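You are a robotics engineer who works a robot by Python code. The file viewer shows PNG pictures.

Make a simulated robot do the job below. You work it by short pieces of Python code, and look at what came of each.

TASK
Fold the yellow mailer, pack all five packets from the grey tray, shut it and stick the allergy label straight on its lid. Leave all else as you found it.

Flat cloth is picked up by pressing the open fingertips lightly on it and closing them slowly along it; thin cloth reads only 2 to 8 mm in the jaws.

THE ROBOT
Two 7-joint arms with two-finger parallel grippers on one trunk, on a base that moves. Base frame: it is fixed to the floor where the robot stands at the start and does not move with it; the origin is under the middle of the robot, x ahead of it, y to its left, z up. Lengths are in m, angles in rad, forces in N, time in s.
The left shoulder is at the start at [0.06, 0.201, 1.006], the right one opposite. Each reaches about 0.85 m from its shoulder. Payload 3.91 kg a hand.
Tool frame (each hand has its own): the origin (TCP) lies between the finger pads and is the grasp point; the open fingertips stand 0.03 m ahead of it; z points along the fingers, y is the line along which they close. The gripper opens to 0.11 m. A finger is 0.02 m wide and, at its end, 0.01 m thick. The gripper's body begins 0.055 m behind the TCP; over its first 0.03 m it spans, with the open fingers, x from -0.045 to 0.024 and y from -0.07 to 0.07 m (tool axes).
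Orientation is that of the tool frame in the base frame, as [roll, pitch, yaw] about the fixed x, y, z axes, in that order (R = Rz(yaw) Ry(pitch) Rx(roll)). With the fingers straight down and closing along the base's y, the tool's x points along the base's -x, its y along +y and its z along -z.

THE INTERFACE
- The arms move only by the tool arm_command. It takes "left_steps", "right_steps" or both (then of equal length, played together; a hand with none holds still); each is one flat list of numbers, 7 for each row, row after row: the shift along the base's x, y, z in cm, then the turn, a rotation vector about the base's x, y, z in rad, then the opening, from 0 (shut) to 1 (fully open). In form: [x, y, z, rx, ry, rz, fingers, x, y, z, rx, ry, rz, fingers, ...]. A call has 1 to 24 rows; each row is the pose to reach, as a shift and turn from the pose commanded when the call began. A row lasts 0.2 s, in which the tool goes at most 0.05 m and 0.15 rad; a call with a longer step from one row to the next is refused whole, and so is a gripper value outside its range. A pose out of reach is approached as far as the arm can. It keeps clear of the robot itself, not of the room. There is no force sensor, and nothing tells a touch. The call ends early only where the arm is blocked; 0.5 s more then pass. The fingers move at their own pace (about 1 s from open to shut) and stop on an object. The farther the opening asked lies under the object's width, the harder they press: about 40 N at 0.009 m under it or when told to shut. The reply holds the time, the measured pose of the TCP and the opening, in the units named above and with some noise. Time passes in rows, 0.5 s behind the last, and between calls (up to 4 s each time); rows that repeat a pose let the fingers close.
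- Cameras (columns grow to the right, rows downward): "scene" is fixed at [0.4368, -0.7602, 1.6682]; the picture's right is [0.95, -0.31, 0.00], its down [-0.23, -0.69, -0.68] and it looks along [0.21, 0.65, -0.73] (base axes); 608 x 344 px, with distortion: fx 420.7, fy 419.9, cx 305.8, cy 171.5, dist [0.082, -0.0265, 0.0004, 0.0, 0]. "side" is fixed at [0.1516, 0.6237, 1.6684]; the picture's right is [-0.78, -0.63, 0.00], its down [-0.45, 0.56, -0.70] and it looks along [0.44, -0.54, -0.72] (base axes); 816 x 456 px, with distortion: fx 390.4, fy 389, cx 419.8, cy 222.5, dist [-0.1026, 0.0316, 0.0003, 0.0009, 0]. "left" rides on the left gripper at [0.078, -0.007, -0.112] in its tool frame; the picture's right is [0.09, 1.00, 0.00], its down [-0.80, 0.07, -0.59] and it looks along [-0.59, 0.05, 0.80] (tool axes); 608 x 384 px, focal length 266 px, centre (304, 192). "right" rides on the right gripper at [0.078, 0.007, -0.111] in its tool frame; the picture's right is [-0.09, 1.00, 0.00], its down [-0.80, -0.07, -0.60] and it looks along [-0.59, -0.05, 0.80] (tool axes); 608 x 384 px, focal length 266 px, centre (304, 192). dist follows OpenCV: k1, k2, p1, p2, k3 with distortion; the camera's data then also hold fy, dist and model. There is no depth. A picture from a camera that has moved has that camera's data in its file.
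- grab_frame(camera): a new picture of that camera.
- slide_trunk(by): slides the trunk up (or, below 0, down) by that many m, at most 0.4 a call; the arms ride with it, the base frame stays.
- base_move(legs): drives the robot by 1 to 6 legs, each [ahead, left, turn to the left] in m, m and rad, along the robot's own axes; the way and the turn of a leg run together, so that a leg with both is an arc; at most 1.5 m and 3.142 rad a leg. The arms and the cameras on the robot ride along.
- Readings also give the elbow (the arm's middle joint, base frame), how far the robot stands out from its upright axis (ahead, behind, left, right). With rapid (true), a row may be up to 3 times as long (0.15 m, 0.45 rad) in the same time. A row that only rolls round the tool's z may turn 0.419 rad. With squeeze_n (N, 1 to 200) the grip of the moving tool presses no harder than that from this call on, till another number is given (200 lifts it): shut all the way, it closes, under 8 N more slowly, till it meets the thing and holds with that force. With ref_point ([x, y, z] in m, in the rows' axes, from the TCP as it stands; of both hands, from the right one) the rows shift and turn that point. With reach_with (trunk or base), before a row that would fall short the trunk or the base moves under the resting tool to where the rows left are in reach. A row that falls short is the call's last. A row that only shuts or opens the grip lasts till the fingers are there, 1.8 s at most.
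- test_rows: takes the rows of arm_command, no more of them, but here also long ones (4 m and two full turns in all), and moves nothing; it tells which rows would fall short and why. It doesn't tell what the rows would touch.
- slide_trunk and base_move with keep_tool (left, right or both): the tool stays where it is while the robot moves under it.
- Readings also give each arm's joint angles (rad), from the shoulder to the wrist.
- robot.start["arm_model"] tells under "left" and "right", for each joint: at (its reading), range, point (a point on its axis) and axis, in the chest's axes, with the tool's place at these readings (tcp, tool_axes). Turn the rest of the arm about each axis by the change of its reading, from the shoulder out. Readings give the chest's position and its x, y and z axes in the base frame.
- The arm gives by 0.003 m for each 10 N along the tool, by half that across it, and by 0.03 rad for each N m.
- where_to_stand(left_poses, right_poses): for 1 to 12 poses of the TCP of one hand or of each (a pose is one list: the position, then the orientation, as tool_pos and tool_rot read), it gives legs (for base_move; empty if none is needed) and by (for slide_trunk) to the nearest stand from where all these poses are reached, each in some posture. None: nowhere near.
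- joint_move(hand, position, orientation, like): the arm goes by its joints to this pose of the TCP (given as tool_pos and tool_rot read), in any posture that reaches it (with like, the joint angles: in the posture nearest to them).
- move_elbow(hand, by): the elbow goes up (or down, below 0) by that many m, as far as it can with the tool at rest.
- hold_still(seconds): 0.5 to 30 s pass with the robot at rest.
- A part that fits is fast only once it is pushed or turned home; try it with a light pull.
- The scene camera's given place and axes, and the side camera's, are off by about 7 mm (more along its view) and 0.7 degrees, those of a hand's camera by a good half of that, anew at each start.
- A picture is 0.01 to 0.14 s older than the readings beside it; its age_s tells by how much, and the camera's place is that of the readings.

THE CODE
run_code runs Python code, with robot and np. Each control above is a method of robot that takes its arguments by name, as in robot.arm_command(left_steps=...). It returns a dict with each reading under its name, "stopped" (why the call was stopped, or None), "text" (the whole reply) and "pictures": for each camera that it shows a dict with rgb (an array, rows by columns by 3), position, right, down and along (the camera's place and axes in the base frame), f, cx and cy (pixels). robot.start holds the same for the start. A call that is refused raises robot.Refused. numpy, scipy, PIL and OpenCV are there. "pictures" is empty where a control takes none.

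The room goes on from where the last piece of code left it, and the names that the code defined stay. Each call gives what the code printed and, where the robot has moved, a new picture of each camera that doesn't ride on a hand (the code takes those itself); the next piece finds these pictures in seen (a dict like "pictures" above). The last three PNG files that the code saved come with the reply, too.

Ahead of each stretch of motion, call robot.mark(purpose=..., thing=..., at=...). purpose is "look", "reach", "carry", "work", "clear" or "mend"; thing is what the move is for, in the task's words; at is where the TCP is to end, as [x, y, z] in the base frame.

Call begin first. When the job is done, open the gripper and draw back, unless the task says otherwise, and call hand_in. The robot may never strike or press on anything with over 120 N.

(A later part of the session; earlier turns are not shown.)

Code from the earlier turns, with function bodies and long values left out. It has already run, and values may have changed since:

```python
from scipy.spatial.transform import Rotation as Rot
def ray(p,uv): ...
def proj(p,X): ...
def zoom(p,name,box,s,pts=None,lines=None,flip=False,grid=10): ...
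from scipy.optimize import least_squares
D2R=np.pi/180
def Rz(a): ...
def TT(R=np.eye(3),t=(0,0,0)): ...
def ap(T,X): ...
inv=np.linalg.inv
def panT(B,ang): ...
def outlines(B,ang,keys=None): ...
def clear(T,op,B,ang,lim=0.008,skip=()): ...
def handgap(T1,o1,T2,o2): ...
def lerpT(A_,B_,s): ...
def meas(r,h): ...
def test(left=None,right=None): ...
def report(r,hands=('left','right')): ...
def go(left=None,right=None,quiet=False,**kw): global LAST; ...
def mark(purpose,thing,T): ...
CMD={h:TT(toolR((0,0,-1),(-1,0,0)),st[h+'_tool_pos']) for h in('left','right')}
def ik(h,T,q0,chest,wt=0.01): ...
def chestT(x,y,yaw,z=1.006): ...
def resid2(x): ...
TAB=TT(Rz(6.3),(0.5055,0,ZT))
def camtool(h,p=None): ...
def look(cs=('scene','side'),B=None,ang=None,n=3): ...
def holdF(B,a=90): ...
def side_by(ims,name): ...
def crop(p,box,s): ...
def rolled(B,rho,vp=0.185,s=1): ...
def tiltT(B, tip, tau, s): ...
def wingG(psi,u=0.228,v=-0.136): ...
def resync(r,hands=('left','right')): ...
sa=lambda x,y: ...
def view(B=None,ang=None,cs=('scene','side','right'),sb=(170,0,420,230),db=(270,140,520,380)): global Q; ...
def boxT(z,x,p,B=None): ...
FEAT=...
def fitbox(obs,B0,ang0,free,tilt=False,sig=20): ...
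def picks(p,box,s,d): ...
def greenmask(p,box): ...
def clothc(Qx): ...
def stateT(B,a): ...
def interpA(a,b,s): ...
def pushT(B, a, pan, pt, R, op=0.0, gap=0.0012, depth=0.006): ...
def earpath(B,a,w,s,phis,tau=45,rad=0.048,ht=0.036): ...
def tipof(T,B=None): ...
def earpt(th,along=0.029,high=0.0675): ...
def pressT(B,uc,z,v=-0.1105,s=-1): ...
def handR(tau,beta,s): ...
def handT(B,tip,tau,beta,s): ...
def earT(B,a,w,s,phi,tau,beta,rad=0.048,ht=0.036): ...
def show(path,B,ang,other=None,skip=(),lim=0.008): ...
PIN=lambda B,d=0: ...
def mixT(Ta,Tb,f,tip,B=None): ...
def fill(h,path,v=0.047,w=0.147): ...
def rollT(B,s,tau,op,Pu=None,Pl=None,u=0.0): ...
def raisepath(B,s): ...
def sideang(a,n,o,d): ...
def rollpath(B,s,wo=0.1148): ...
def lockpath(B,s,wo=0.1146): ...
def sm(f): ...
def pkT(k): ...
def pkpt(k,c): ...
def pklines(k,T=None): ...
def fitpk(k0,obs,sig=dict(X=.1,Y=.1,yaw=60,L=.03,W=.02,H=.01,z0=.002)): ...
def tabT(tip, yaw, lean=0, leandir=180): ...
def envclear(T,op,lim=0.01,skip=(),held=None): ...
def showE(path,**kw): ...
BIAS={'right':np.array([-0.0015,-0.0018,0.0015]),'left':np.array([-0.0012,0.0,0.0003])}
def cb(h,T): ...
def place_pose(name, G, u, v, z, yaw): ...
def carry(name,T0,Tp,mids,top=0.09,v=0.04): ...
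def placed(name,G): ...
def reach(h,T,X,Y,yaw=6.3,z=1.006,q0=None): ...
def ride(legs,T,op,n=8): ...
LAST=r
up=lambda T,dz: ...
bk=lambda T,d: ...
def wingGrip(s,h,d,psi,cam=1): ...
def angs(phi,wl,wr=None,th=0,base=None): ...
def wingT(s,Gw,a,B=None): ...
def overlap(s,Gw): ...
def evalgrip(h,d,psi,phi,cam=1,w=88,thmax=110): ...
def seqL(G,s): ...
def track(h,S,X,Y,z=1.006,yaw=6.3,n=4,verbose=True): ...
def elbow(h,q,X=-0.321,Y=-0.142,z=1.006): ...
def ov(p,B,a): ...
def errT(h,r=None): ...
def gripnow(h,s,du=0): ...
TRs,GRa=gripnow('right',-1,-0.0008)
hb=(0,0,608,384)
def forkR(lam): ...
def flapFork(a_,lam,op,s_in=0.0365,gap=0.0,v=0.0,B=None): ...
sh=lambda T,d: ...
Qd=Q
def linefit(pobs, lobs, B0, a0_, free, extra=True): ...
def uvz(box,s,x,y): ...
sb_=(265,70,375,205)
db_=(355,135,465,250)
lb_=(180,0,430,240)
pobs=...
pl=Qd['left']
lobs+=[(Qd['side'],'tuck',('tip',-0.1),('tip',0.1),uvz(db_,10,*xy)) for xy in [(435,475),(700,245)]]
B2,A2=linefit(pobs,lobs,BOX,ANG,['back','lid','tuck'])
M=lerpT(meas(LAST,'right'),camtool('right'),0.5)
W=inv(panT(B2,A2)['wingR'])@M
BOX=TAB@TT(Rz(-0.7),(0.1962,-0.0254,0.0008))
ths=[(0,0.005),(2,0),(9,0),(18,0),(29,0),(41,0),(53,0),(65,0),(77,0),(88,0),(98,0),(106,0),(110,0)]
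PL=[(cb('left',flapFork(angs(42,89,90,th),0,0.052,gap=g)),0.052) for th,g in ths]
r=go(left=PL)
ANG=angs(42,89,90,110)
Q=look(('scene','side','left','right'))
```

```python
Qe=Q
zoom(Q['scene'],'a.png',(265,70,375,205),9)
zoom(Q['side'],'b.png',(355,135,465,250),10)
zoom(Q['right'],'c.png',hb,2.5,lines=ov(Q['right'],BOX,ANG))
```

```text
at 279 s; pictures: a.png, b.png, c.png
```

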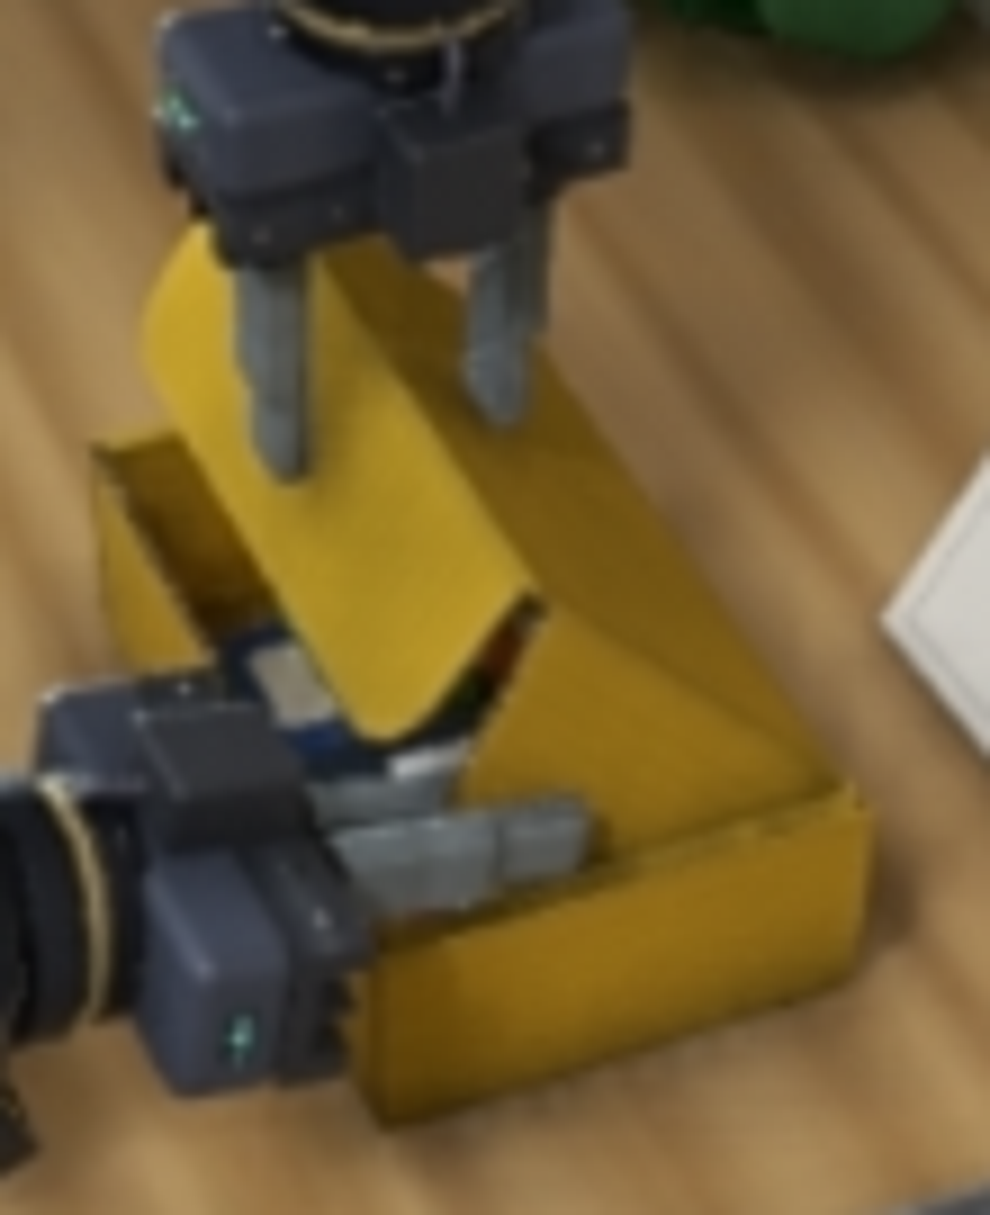

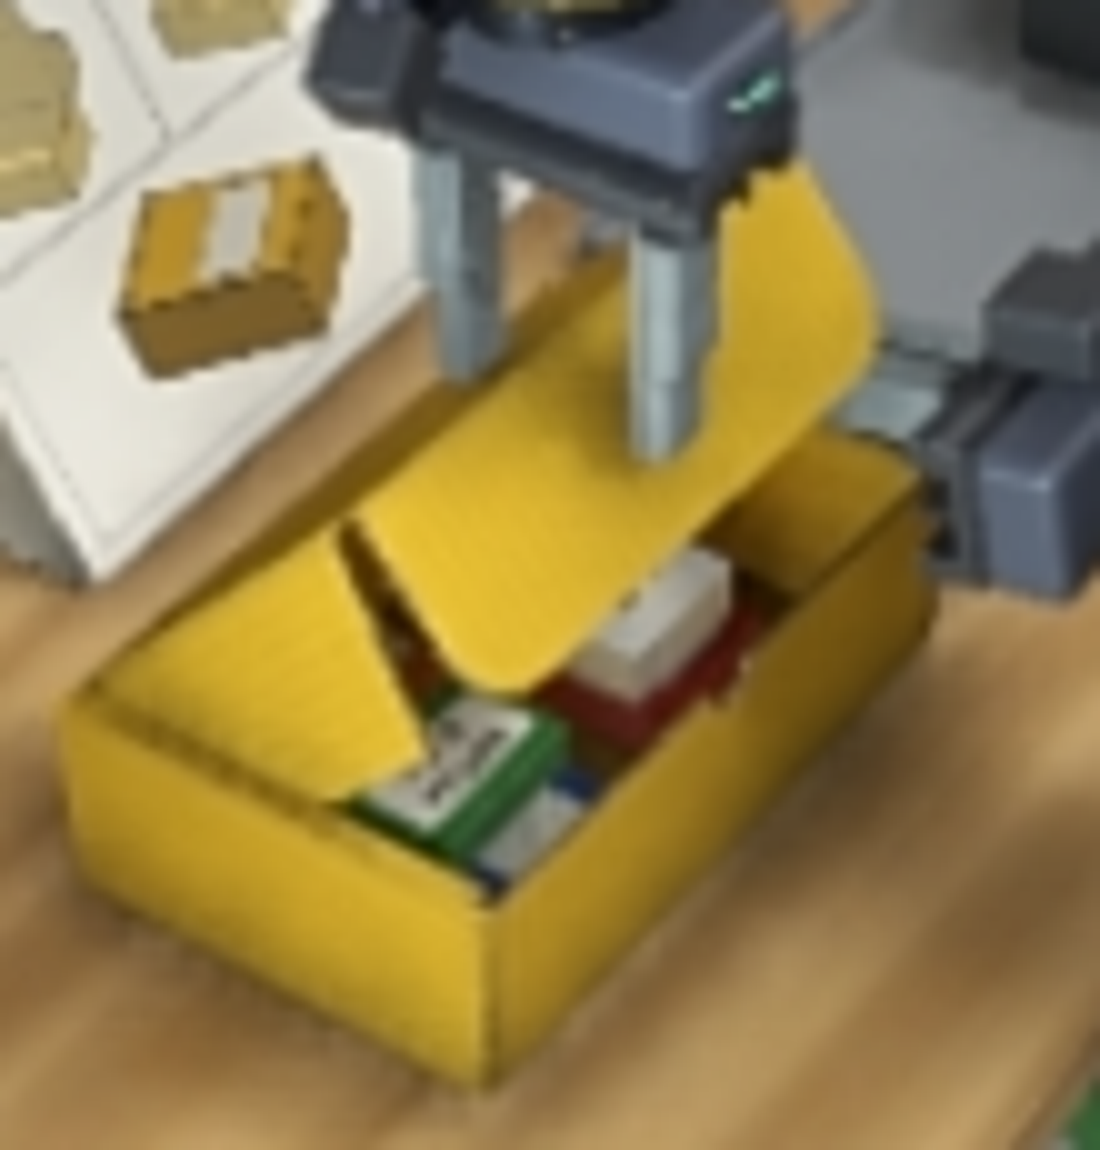

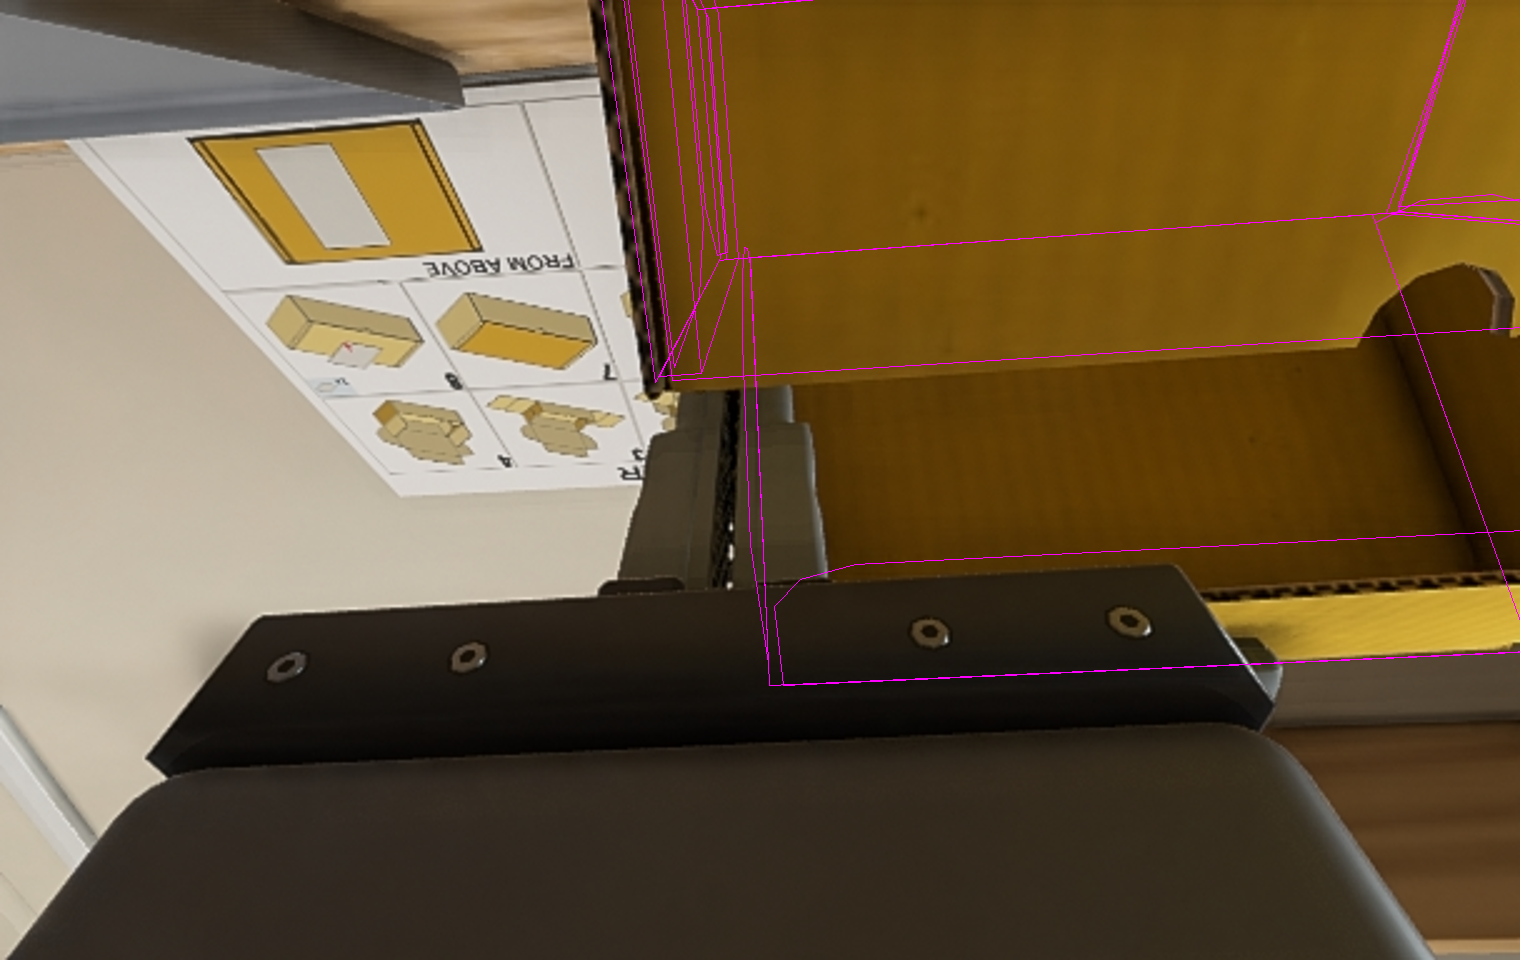

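```python
pobs=picks(Qe['scene'],sb_,9,{'oBR':(872,798),('base',0.0725,-0.1135):(852,972),('base',-0.0725,-0.1135):(390,1128),'oFL':(96,447),'lidfR':(530,587),('wingR',0.277,-0.103):(556,608)})
pobs+=picks(Qe['side'],db_,10,{'oBL':(58,705),('base',0.0725,0.1135):(75,880),('base',-0.0725,0.1135):(484,1092),'oFL':(486,910),('wingL',0.277,0.103):(330,533),'wingL':(427,752),('base',-0.0725,-0.1135):(932,632),'lidfL':(352,510)})
pl=Qe['left']; prr=Qe['right']
lobs=[(pl,'lid',(0.2833,-0.1,-0.0005),(0.2833,0.1,-0.0005),uvz(hb,2.5,*xy)) for xy in [(810,10),(778,300),(750,540)]]
lobs+=[(pl,'tuck',('tip',-0.1,-0.0008),('tip',0.1,-0.0008),uvz(hb,2.5,*xy)) for xy in [(602,10),(610,330)]]
lobs+=[(pl,'lid',(0.143,-0.1,-0.0008),(0.143,0.1,-0.0008),uvz(hb,2.5,*xy)) for xy in [(1150,10),(990,445)]]
lobs+=[(prr,'tuck',('tip',-0.1),('tip',0.1),uvz(hb,2.5,*xy)) for xy in [(1220,597),(1510,578)]]
lobs+=[(prr,'front',(-0.143,-0.1,-0.0008),(-0.143,0.1,-0.0008),uvz(hb,2.5,*xy)) for xy in [(700,393),(1350,347)]]
lobs+=[(Qe['scene'],'tuck',('tip',-0.1),('tip',0.1),uvz(sb_,9,*xy)) for xy in [(180,435),(340,702)]]
lobs+=[(Qe['side'],'tuck',('tip',-0.1),('tip',0.1),uvz(db_,10,*xy)) for xy in [(570,657),(820,415)]]
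B2,A2=linefit(pobs,lobs,BOX,angs(42,89,90,100),['back','lid','tuck'])
M=lerpT(meas(LAST,'left'),camtool('left'),0.5)
def forkstate(M,op,B,a):
    T=panT(B,a); o={}
    for n,sg in (('front',-1),('back',1)):
        P=ap(M,[(x,sg*op/2,0.03) for x in(-0.01,0.01)])
        for pn in ('tuck','lid'):
            q=ap(inv(T[pn]),P); 
            if (n,pn) in (('front','tuck'),('back','lid')): print(n,'inner corners: from crease',(q[:,0]-0.283).round(4),'v',q[:,1].round(3),'gap',(-q[:,2]-0.0008).round(4))
forkstate(M,0.0526,B2,A2)
print(clear(meas(LAST,'right'),0.002,B2,A2,lim=0.02,skip=('wingR','outR','spR','inR')))
```

```text
pose [ 0.1981 -0.0257  0.0013] [-0.3  0.9 -1.7] {'back': 91.6, 'lid': 41.1, 'tuck': 100.2} flap 0.0647
[0.5 0.7 0.8 0.8 1.6 1.5 0.7 1.1 0.9 0.4 0.6 0.7 0.1 0.6] [-0.6  0.7  1.4  1.   0.7 -0.1 -0.5  0.5  0.3  0.2  0.4 -1.5 -1.5 -1.3 -1. ]
front inner corners: from crease [0.0382 0.0382] v [-0.009  0.011] gap [0.     0.0004]
back inner corners: from crease [-0.0416 -0.0412] v [-0.008  0.012] gap [0.0001 0.0001]
{'fin+:front': 19.6, 'fin-:front': 19.8, 'fin+:tuck': 12.8, 'tip+:earFR': 17.6, 'fin+:earFR': 19.7, 'tip-:earFR': 16.6, 'fin-:earFR': 19.0, 'table': 12.9}
at 279 s; pictures: none, as the robot has not moved
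```

```python
BOX=B2.copy(); ANG=dict(A2); FL=0.0645
def rotv(B,P,deg):
    # turn about the box's v axis through the point P (base frame); positive: the top goes to the front
    ax=-B[:3,1]; R=Rot.from_rotvec(ax*deg*D2R).as_matrix(); return TT(R,P-R@P)
def regap(T,op0,op1): # keep the back finger where it is while the opening changes
    return T@TT(t=(0,(op0-op1)/2,0))
T0=CMD['left']; Pb=ap(T0,(0,0.026,0.03)); print('back finger is +y:',ap(inv(BOX),Pb))
PL=[(rotv(BOX,Pb,5*f)@regap(T0,0.052,0.052-0.0068*f),0.052-0.0068*f) for f in (0.5,1.0)]
PL=[(PL[0][0],0.0452),(PL[1][0],0.0452),(PL[1][0],0.0452)]
print([tipof(T,BOX) for T,o in PL],tipof(T0,BOX))
mark('work','tuck flap of the yellow mailer',PL[-1][0])
r=go(left=PL); report(r,('right',))
ANG['tuck']=111
Q=look(('scene','side','left','right')); Qe=Q
zoom(Q['left'],'a.png',hb,2.5,lines=ov(Q['left'],BOX,ANG))
zoom(Q['side'],'b.png',db_,10,lines=outlines(BOX,ANG))
zoom(Q['scene'],'c.png',sb_,9,lines=outlines(BOX,ANG))
forkstate(lerpT(meas(LAST,'left'),camtool('left'),0.5),r['left_opening'],BOX,ANG)
```

```text
back finger is +y: [ 0.0062 -0.0009  0.1444]
[array([-0.018 , -0.0013,  0.1429]), array([-0.0163, -0.0013,  0.1421]), array([-0.0163, -0.0013,  0.1421])] [-0.0198 -0.0014  0.144 ]
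TEXT: left joints allow a turn about the tool's z of: [1.92, -3.491]
left pos [ 0.686  -0.0038  1.034 ] err mm [-2.6  1.9  1.2] deg [ 0.06  0.96 -0.34] open 0.0439 q [-0.65  0.52 -0.41  1.43 -0.16  1.25 -1.26]
t 279.9 stopped None chest [0.2026, -0.1694, 1.006]
right pos [ 0.6693 -0.1126  0.959 ] err mm [ 1.  -1.3  0.9] deg [-0.68 -0.71 -0.34] open 0.0018 q [-1.12  0.87 -0.42  2.2  -2.24  1.07  2.88]
t 279.9 stopped None chest [0.2026, -0.1694, 1.006]
front inner corners: from crease [0.037 0.037] v [-0.009  0.011] gap [-0.0021 -0.0018]
back inner corners: from crease [-0.0413 -0.0411] v [-0.009  0.011] gap [-0.0002 -0.0003]
at 280 s; pictures: scene, side, a.png, b.png, c.png
```

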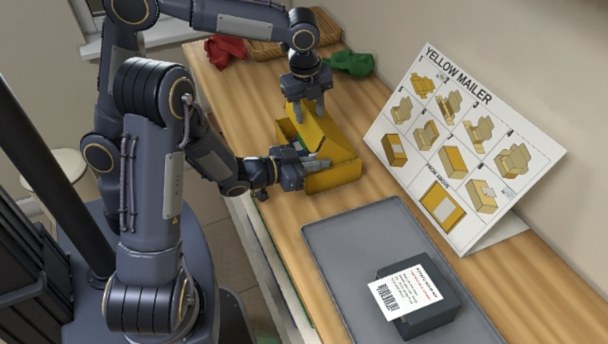

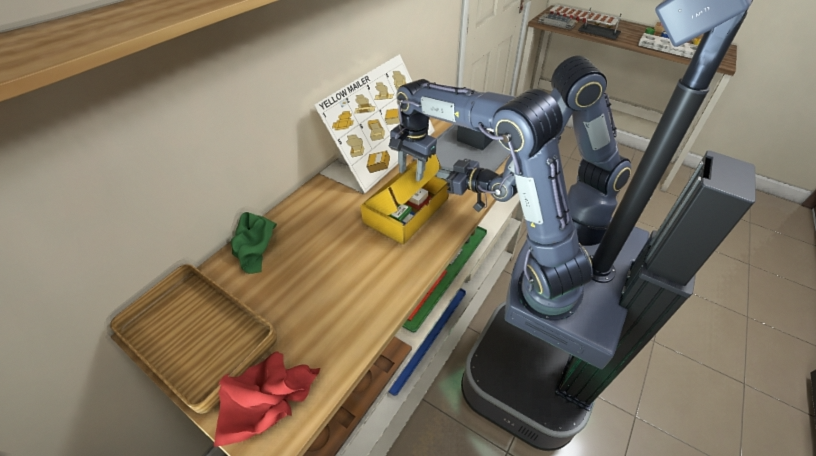

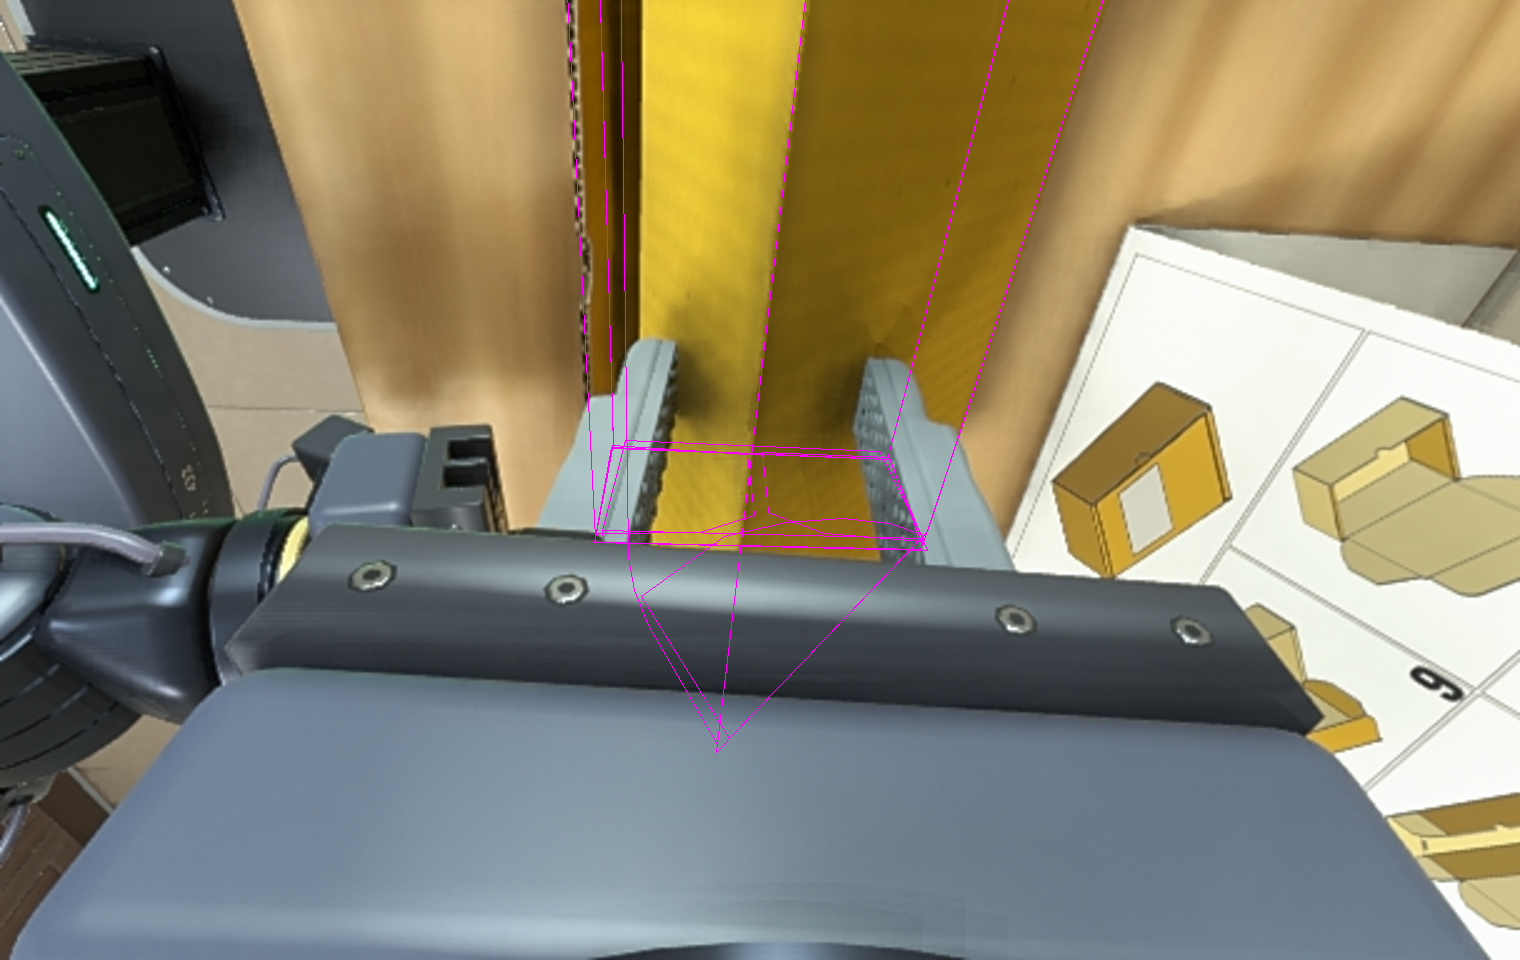

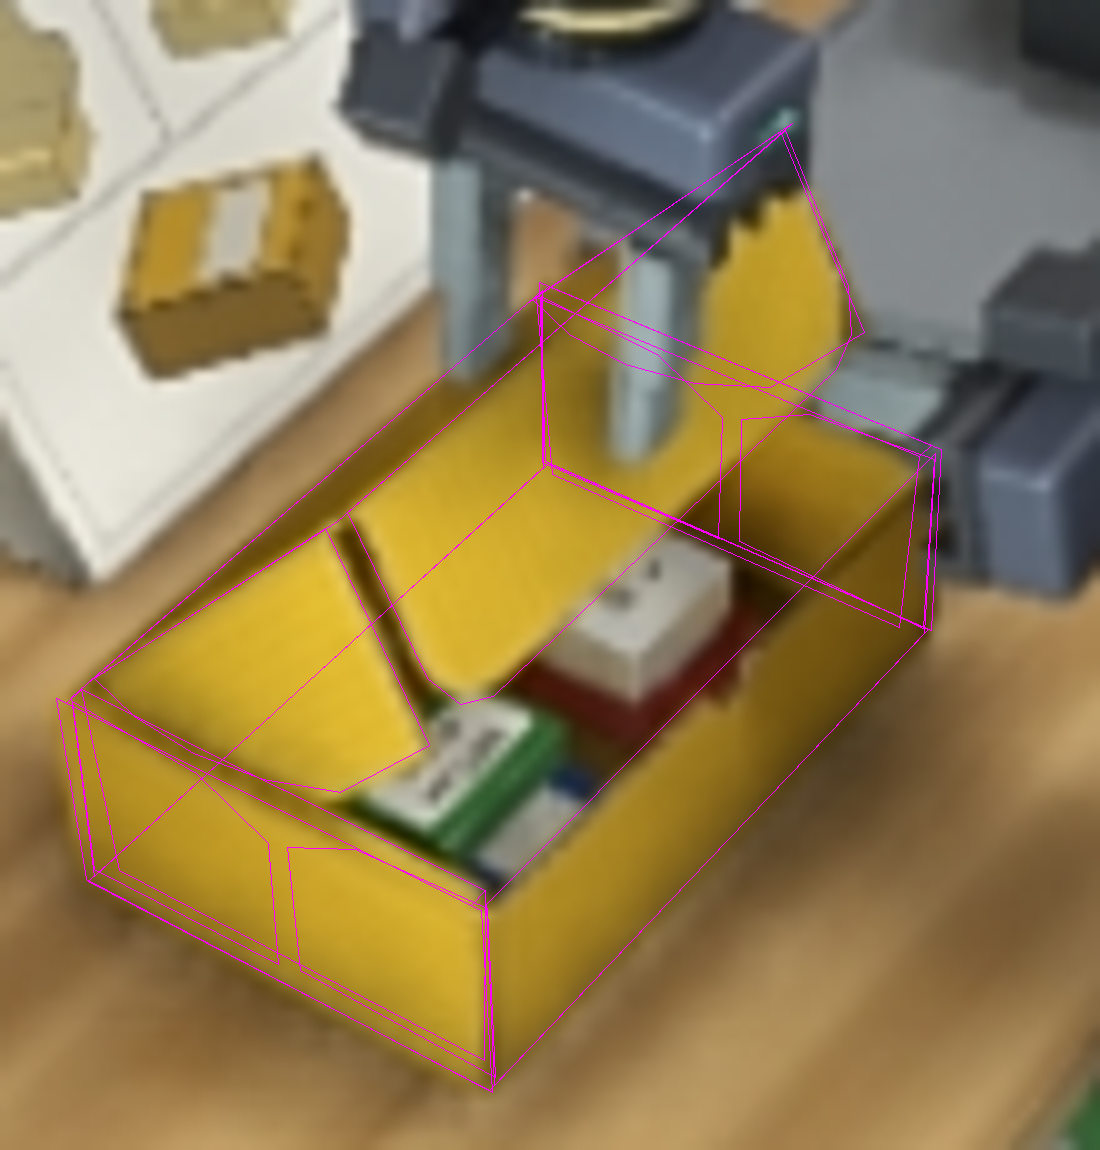

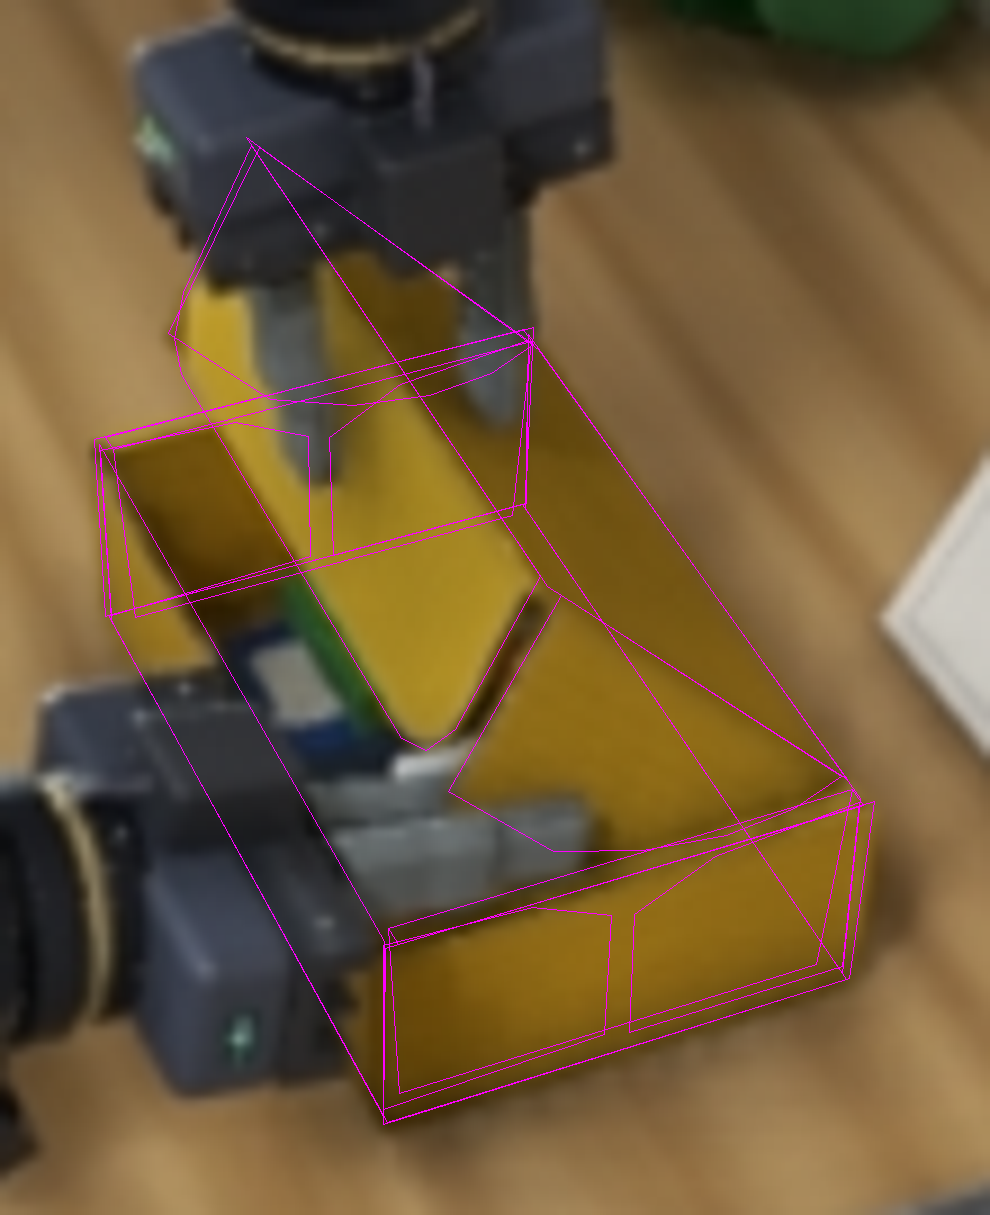

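```python
ANG['tuck']=113.5
T0=CMD['right']; shT=lambda T,d: TT(t=TAB[:3,:3]@np.array(d))@T
T1=shT(T0,(0,-0.0015,0.0005))
keys=[(T1,0.012),(shT(T1,(-0.022,0,0.002)),0.012),(shT(T1,(-0.043,-0.001,0.004)),0.012),(shT(T1,(-0.052,-0.025,0.010)),0.016),(shT(T1,(-0.052,-0.065,0.025)),0.022)]
PR=[(T1,0.012)]+keys[1:]
PR=fill('right',PR)
bias=meas(LAST,'right')[:3,3]-T0[:3,3]
for T,o in PR: print(tipof(T,TAB),envclear(TT(t=bias)@T,o,lim=0.012),round(handgap(T,o,CMD['left'],0.045),3))
print(test(right=PR))
```

```text
[ 0.1789 -0.1301  0.0931] {'tip+:tuck': 11.3, 'fin+:tuck': 6.0, 'tip-:outR': 10.5, 'tip-:spR': 10.5, 'tip+:wingR': 1.5, 'fin+:wingR': 1.3, 'tip-:wingR': 9.8, 'fin-:wingR': 10.5} 0.065
[ 0.1569 -0.1301  0.0951] {'tip+:tuck': 10.1, 'tip+:wingR': 1.4, 'tip-:wingR': 10.4} 0.083
[ 0.1359 -0.1311  0.0971] {'tip+:wingR': 9.8} 0.088
[ 0.1269 -0.1551  0.1031] {} 0.108
[ 0.1269 -0.1951  0.1181] {} 0.133
every row is in reach
at 280 s; pictures: scene, side
```

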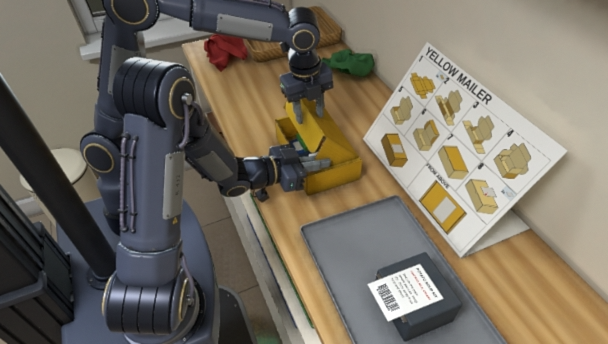

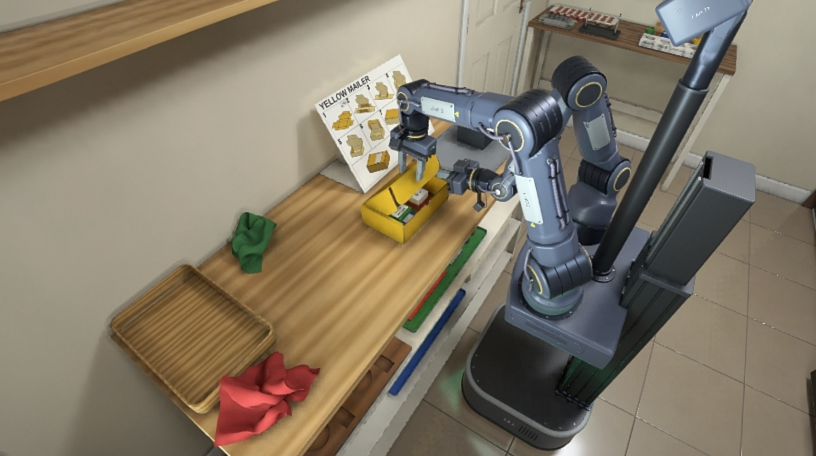

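```python
mark('clear','right wing of the lid',PR[-1][0])
r=go(right=[(T0,0.012)]); report(r,('left',))
Q=look(('scene','side','left','right')); Qe=Q
zoom(Q['left'],'a.png',hb,2.5,lines=ov(Q['left'],BOX,ANG))
zoom(Q['side'],'b.png',db_,10,lines=outlines(BOX,ANG))
zoom(Q['scene'],'c.png',sb_,9,lines=outlines(BOX,ANG))
```

```text
TEXT: right joints allow a turn about the tool's z of: [1.222, -2.618]
right pos [ 0.6684 -0.1107  0.9594] err mm [0.1 0.6 1.3] deg [-0.11 -0.28  0.11] open 0.0118 q [-1.11  0.87 -0.41  2.21 -2.26  1.07  2.9 ]
t 281.0 stopped None chest [0.203, -0.1695, 1.006]
left pos [ 0.6863 -0.0043  1.0338] err mm [-2.3  1.4  1. ] deg [-0.03  0.09  0.12] open 0.0460 q [-0.65  0.52 -0.41  1.44 -0.17  1.24 -1.25]
t 281.0 stopped None chest [0.203, -0.1695, 1.006]
at 281 s; pictures: scene, side, a.png, b.png, c.png
```

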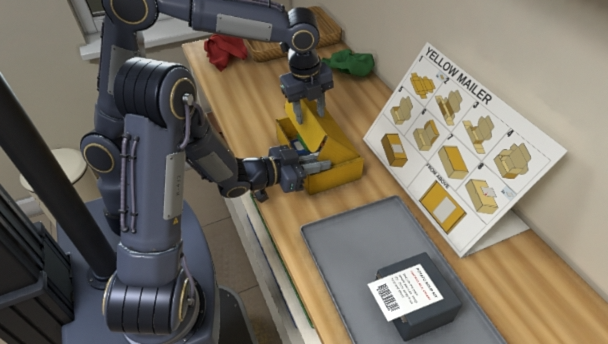

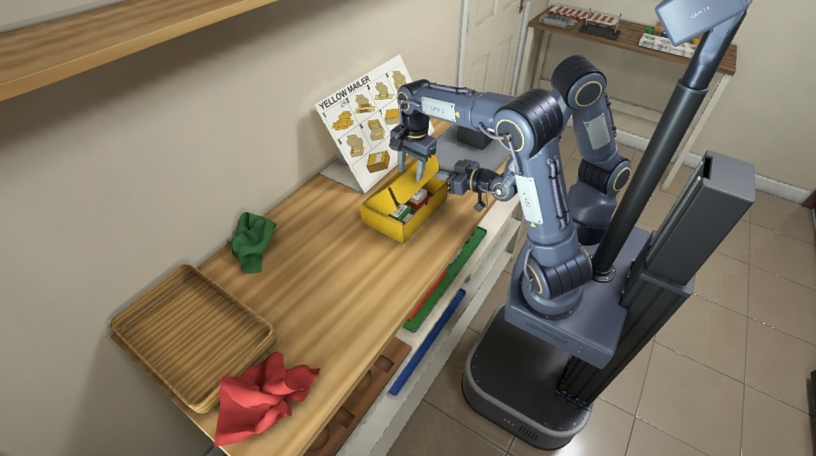

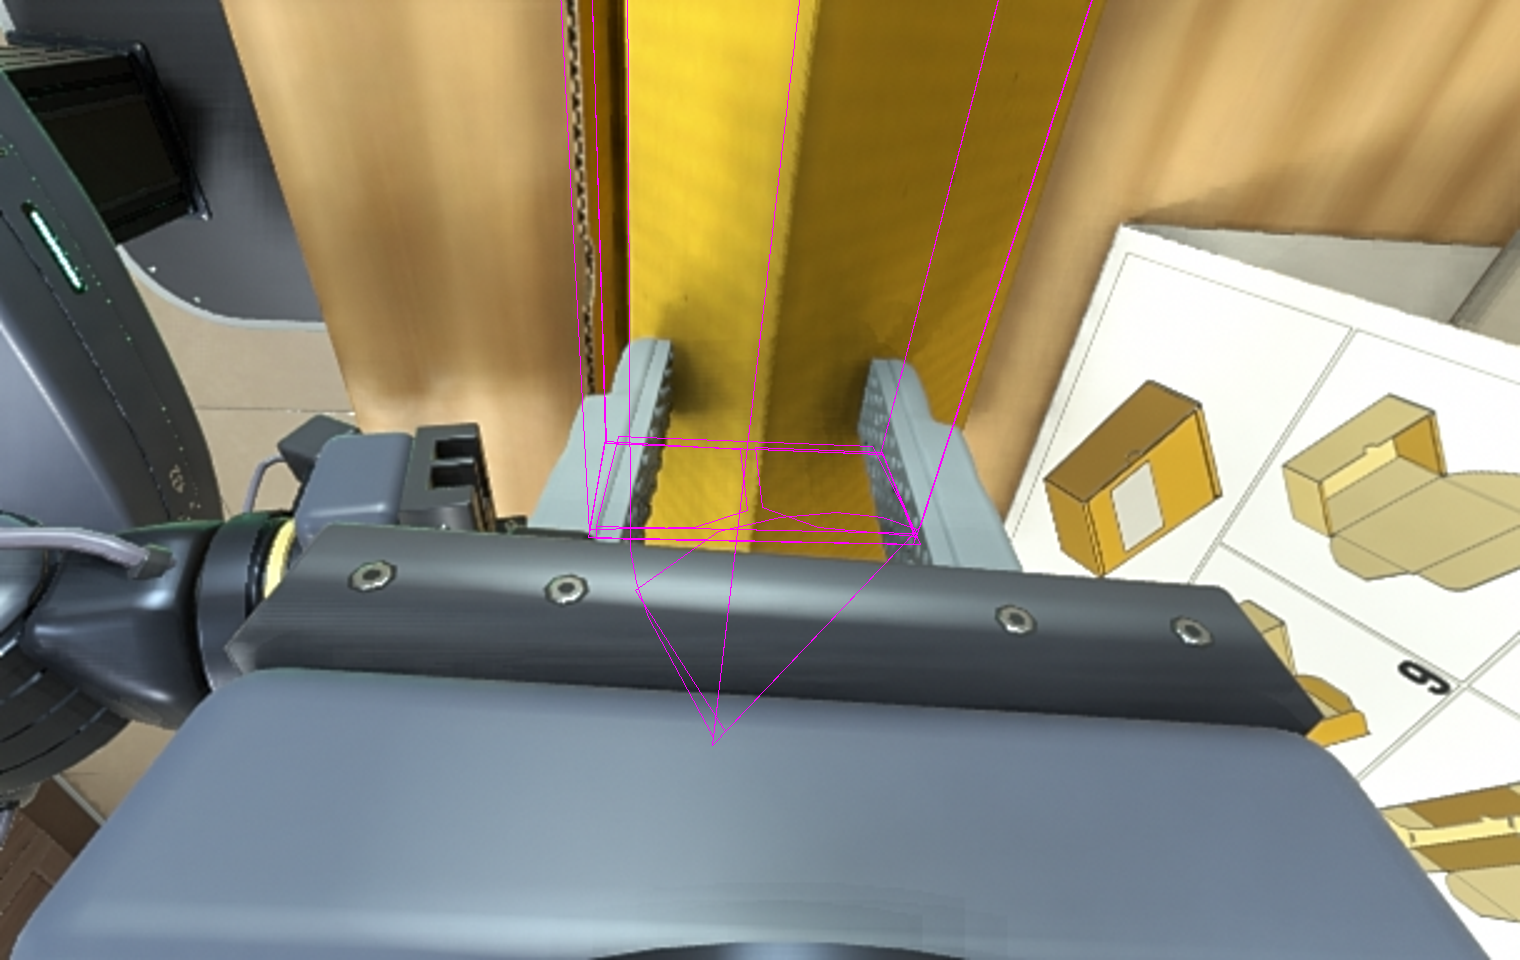

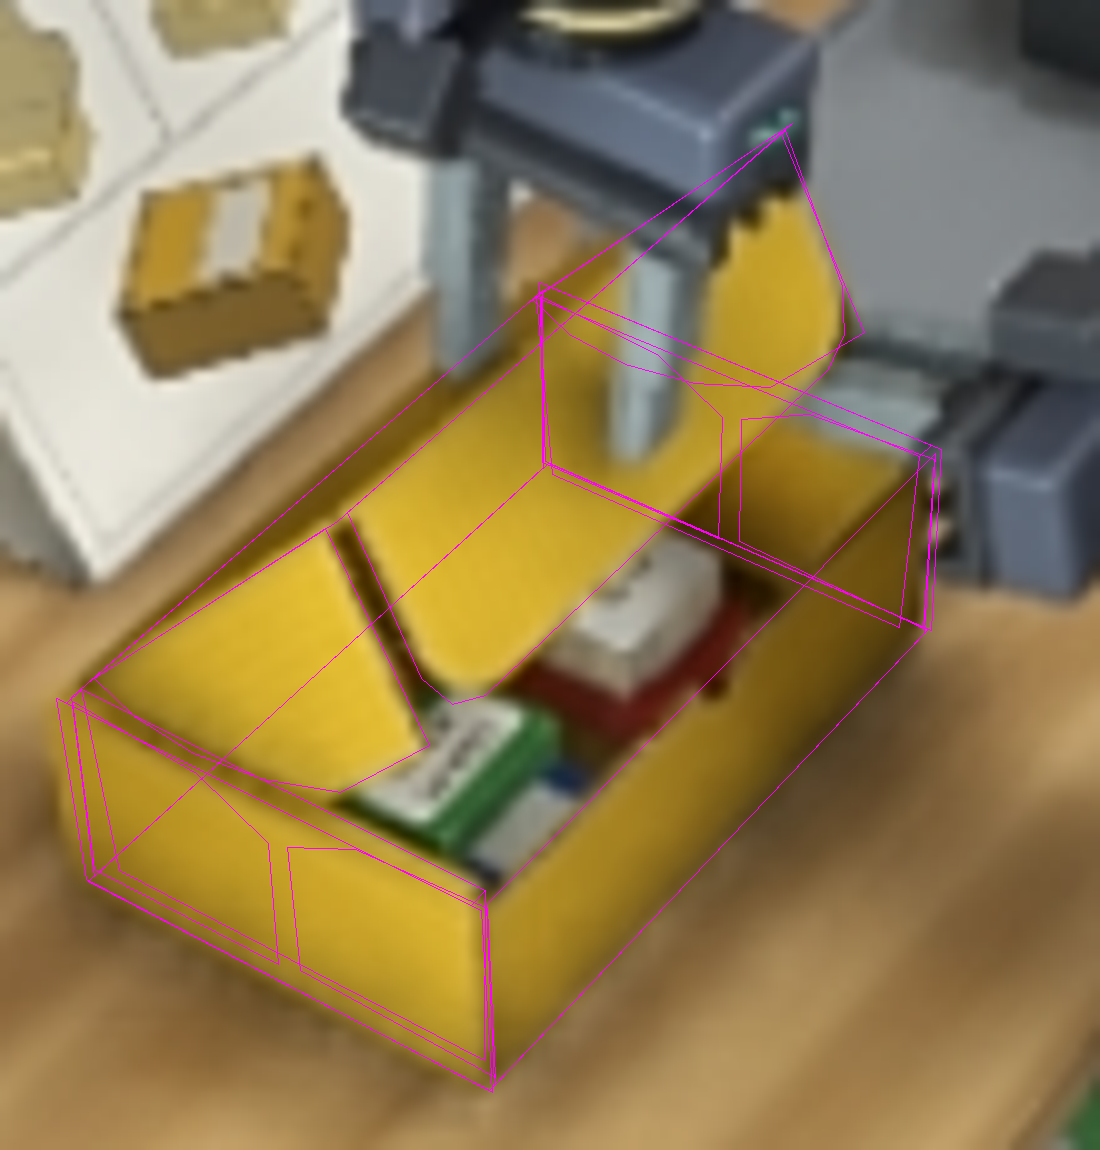

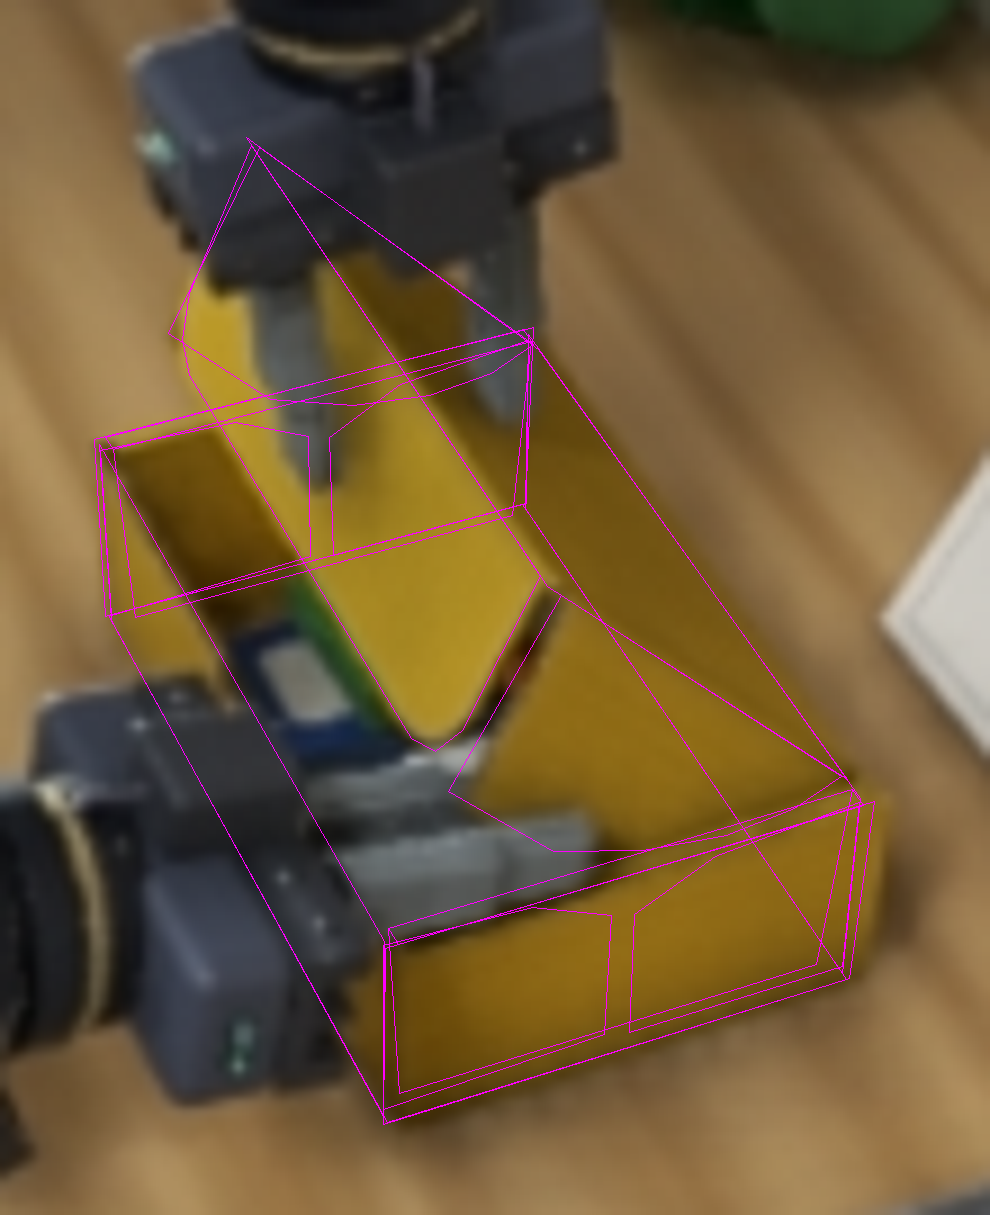

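```python
T1=CMD['right']
PR=fill('right',[(shT(T1,(-0.018,0,0.002)),0.012),(shT(T1,(-0.042,-0.001,0.005)),0.012),(shT(T1,(-0.052,-0.025,0.011)),0.016),(shT(T1,(-0.052,-0.066,0.026)),0.022)])
r=go(right=PR); report(r,('left',))
Q=look(('scene','side','left','right')); Qe=Q
zoom(Q['left'],'a.png',lb_,5)
zoom(Q['side'],'b.png',db_,10)
zoom(Q['scene'],'c.png',sb_,9)
```

```text
TEXT: right joints allow a turn about the tool's z of: [0.175, -2.094]
right pos [ 0.6237 -0.1847  0.9831] err mm [-0.1 -2.1 -1. ] deg [-0.07 -0.1   0.45] open 0.0220 q [-1.14  0.64 -0.46  2.49 -2.34  1.13  2.92]
t 282.3 stopped None chest [0.2027, -0.1699, 1.0061]
left pos [ 0.6862 -0.0047  1.0339] err mm [-2.4  1.   1.1] deg [0.08 0.1  0.12] open 0.0461 q [-0.65  0.52 -0.41  1.44 -0.17  1.24 -1.25]
t 282.3 stopped None chest [0.2027, -0.1699, 1.0061]
at 282 s; pictures: scene, side, a.png, b.png, c.png
```

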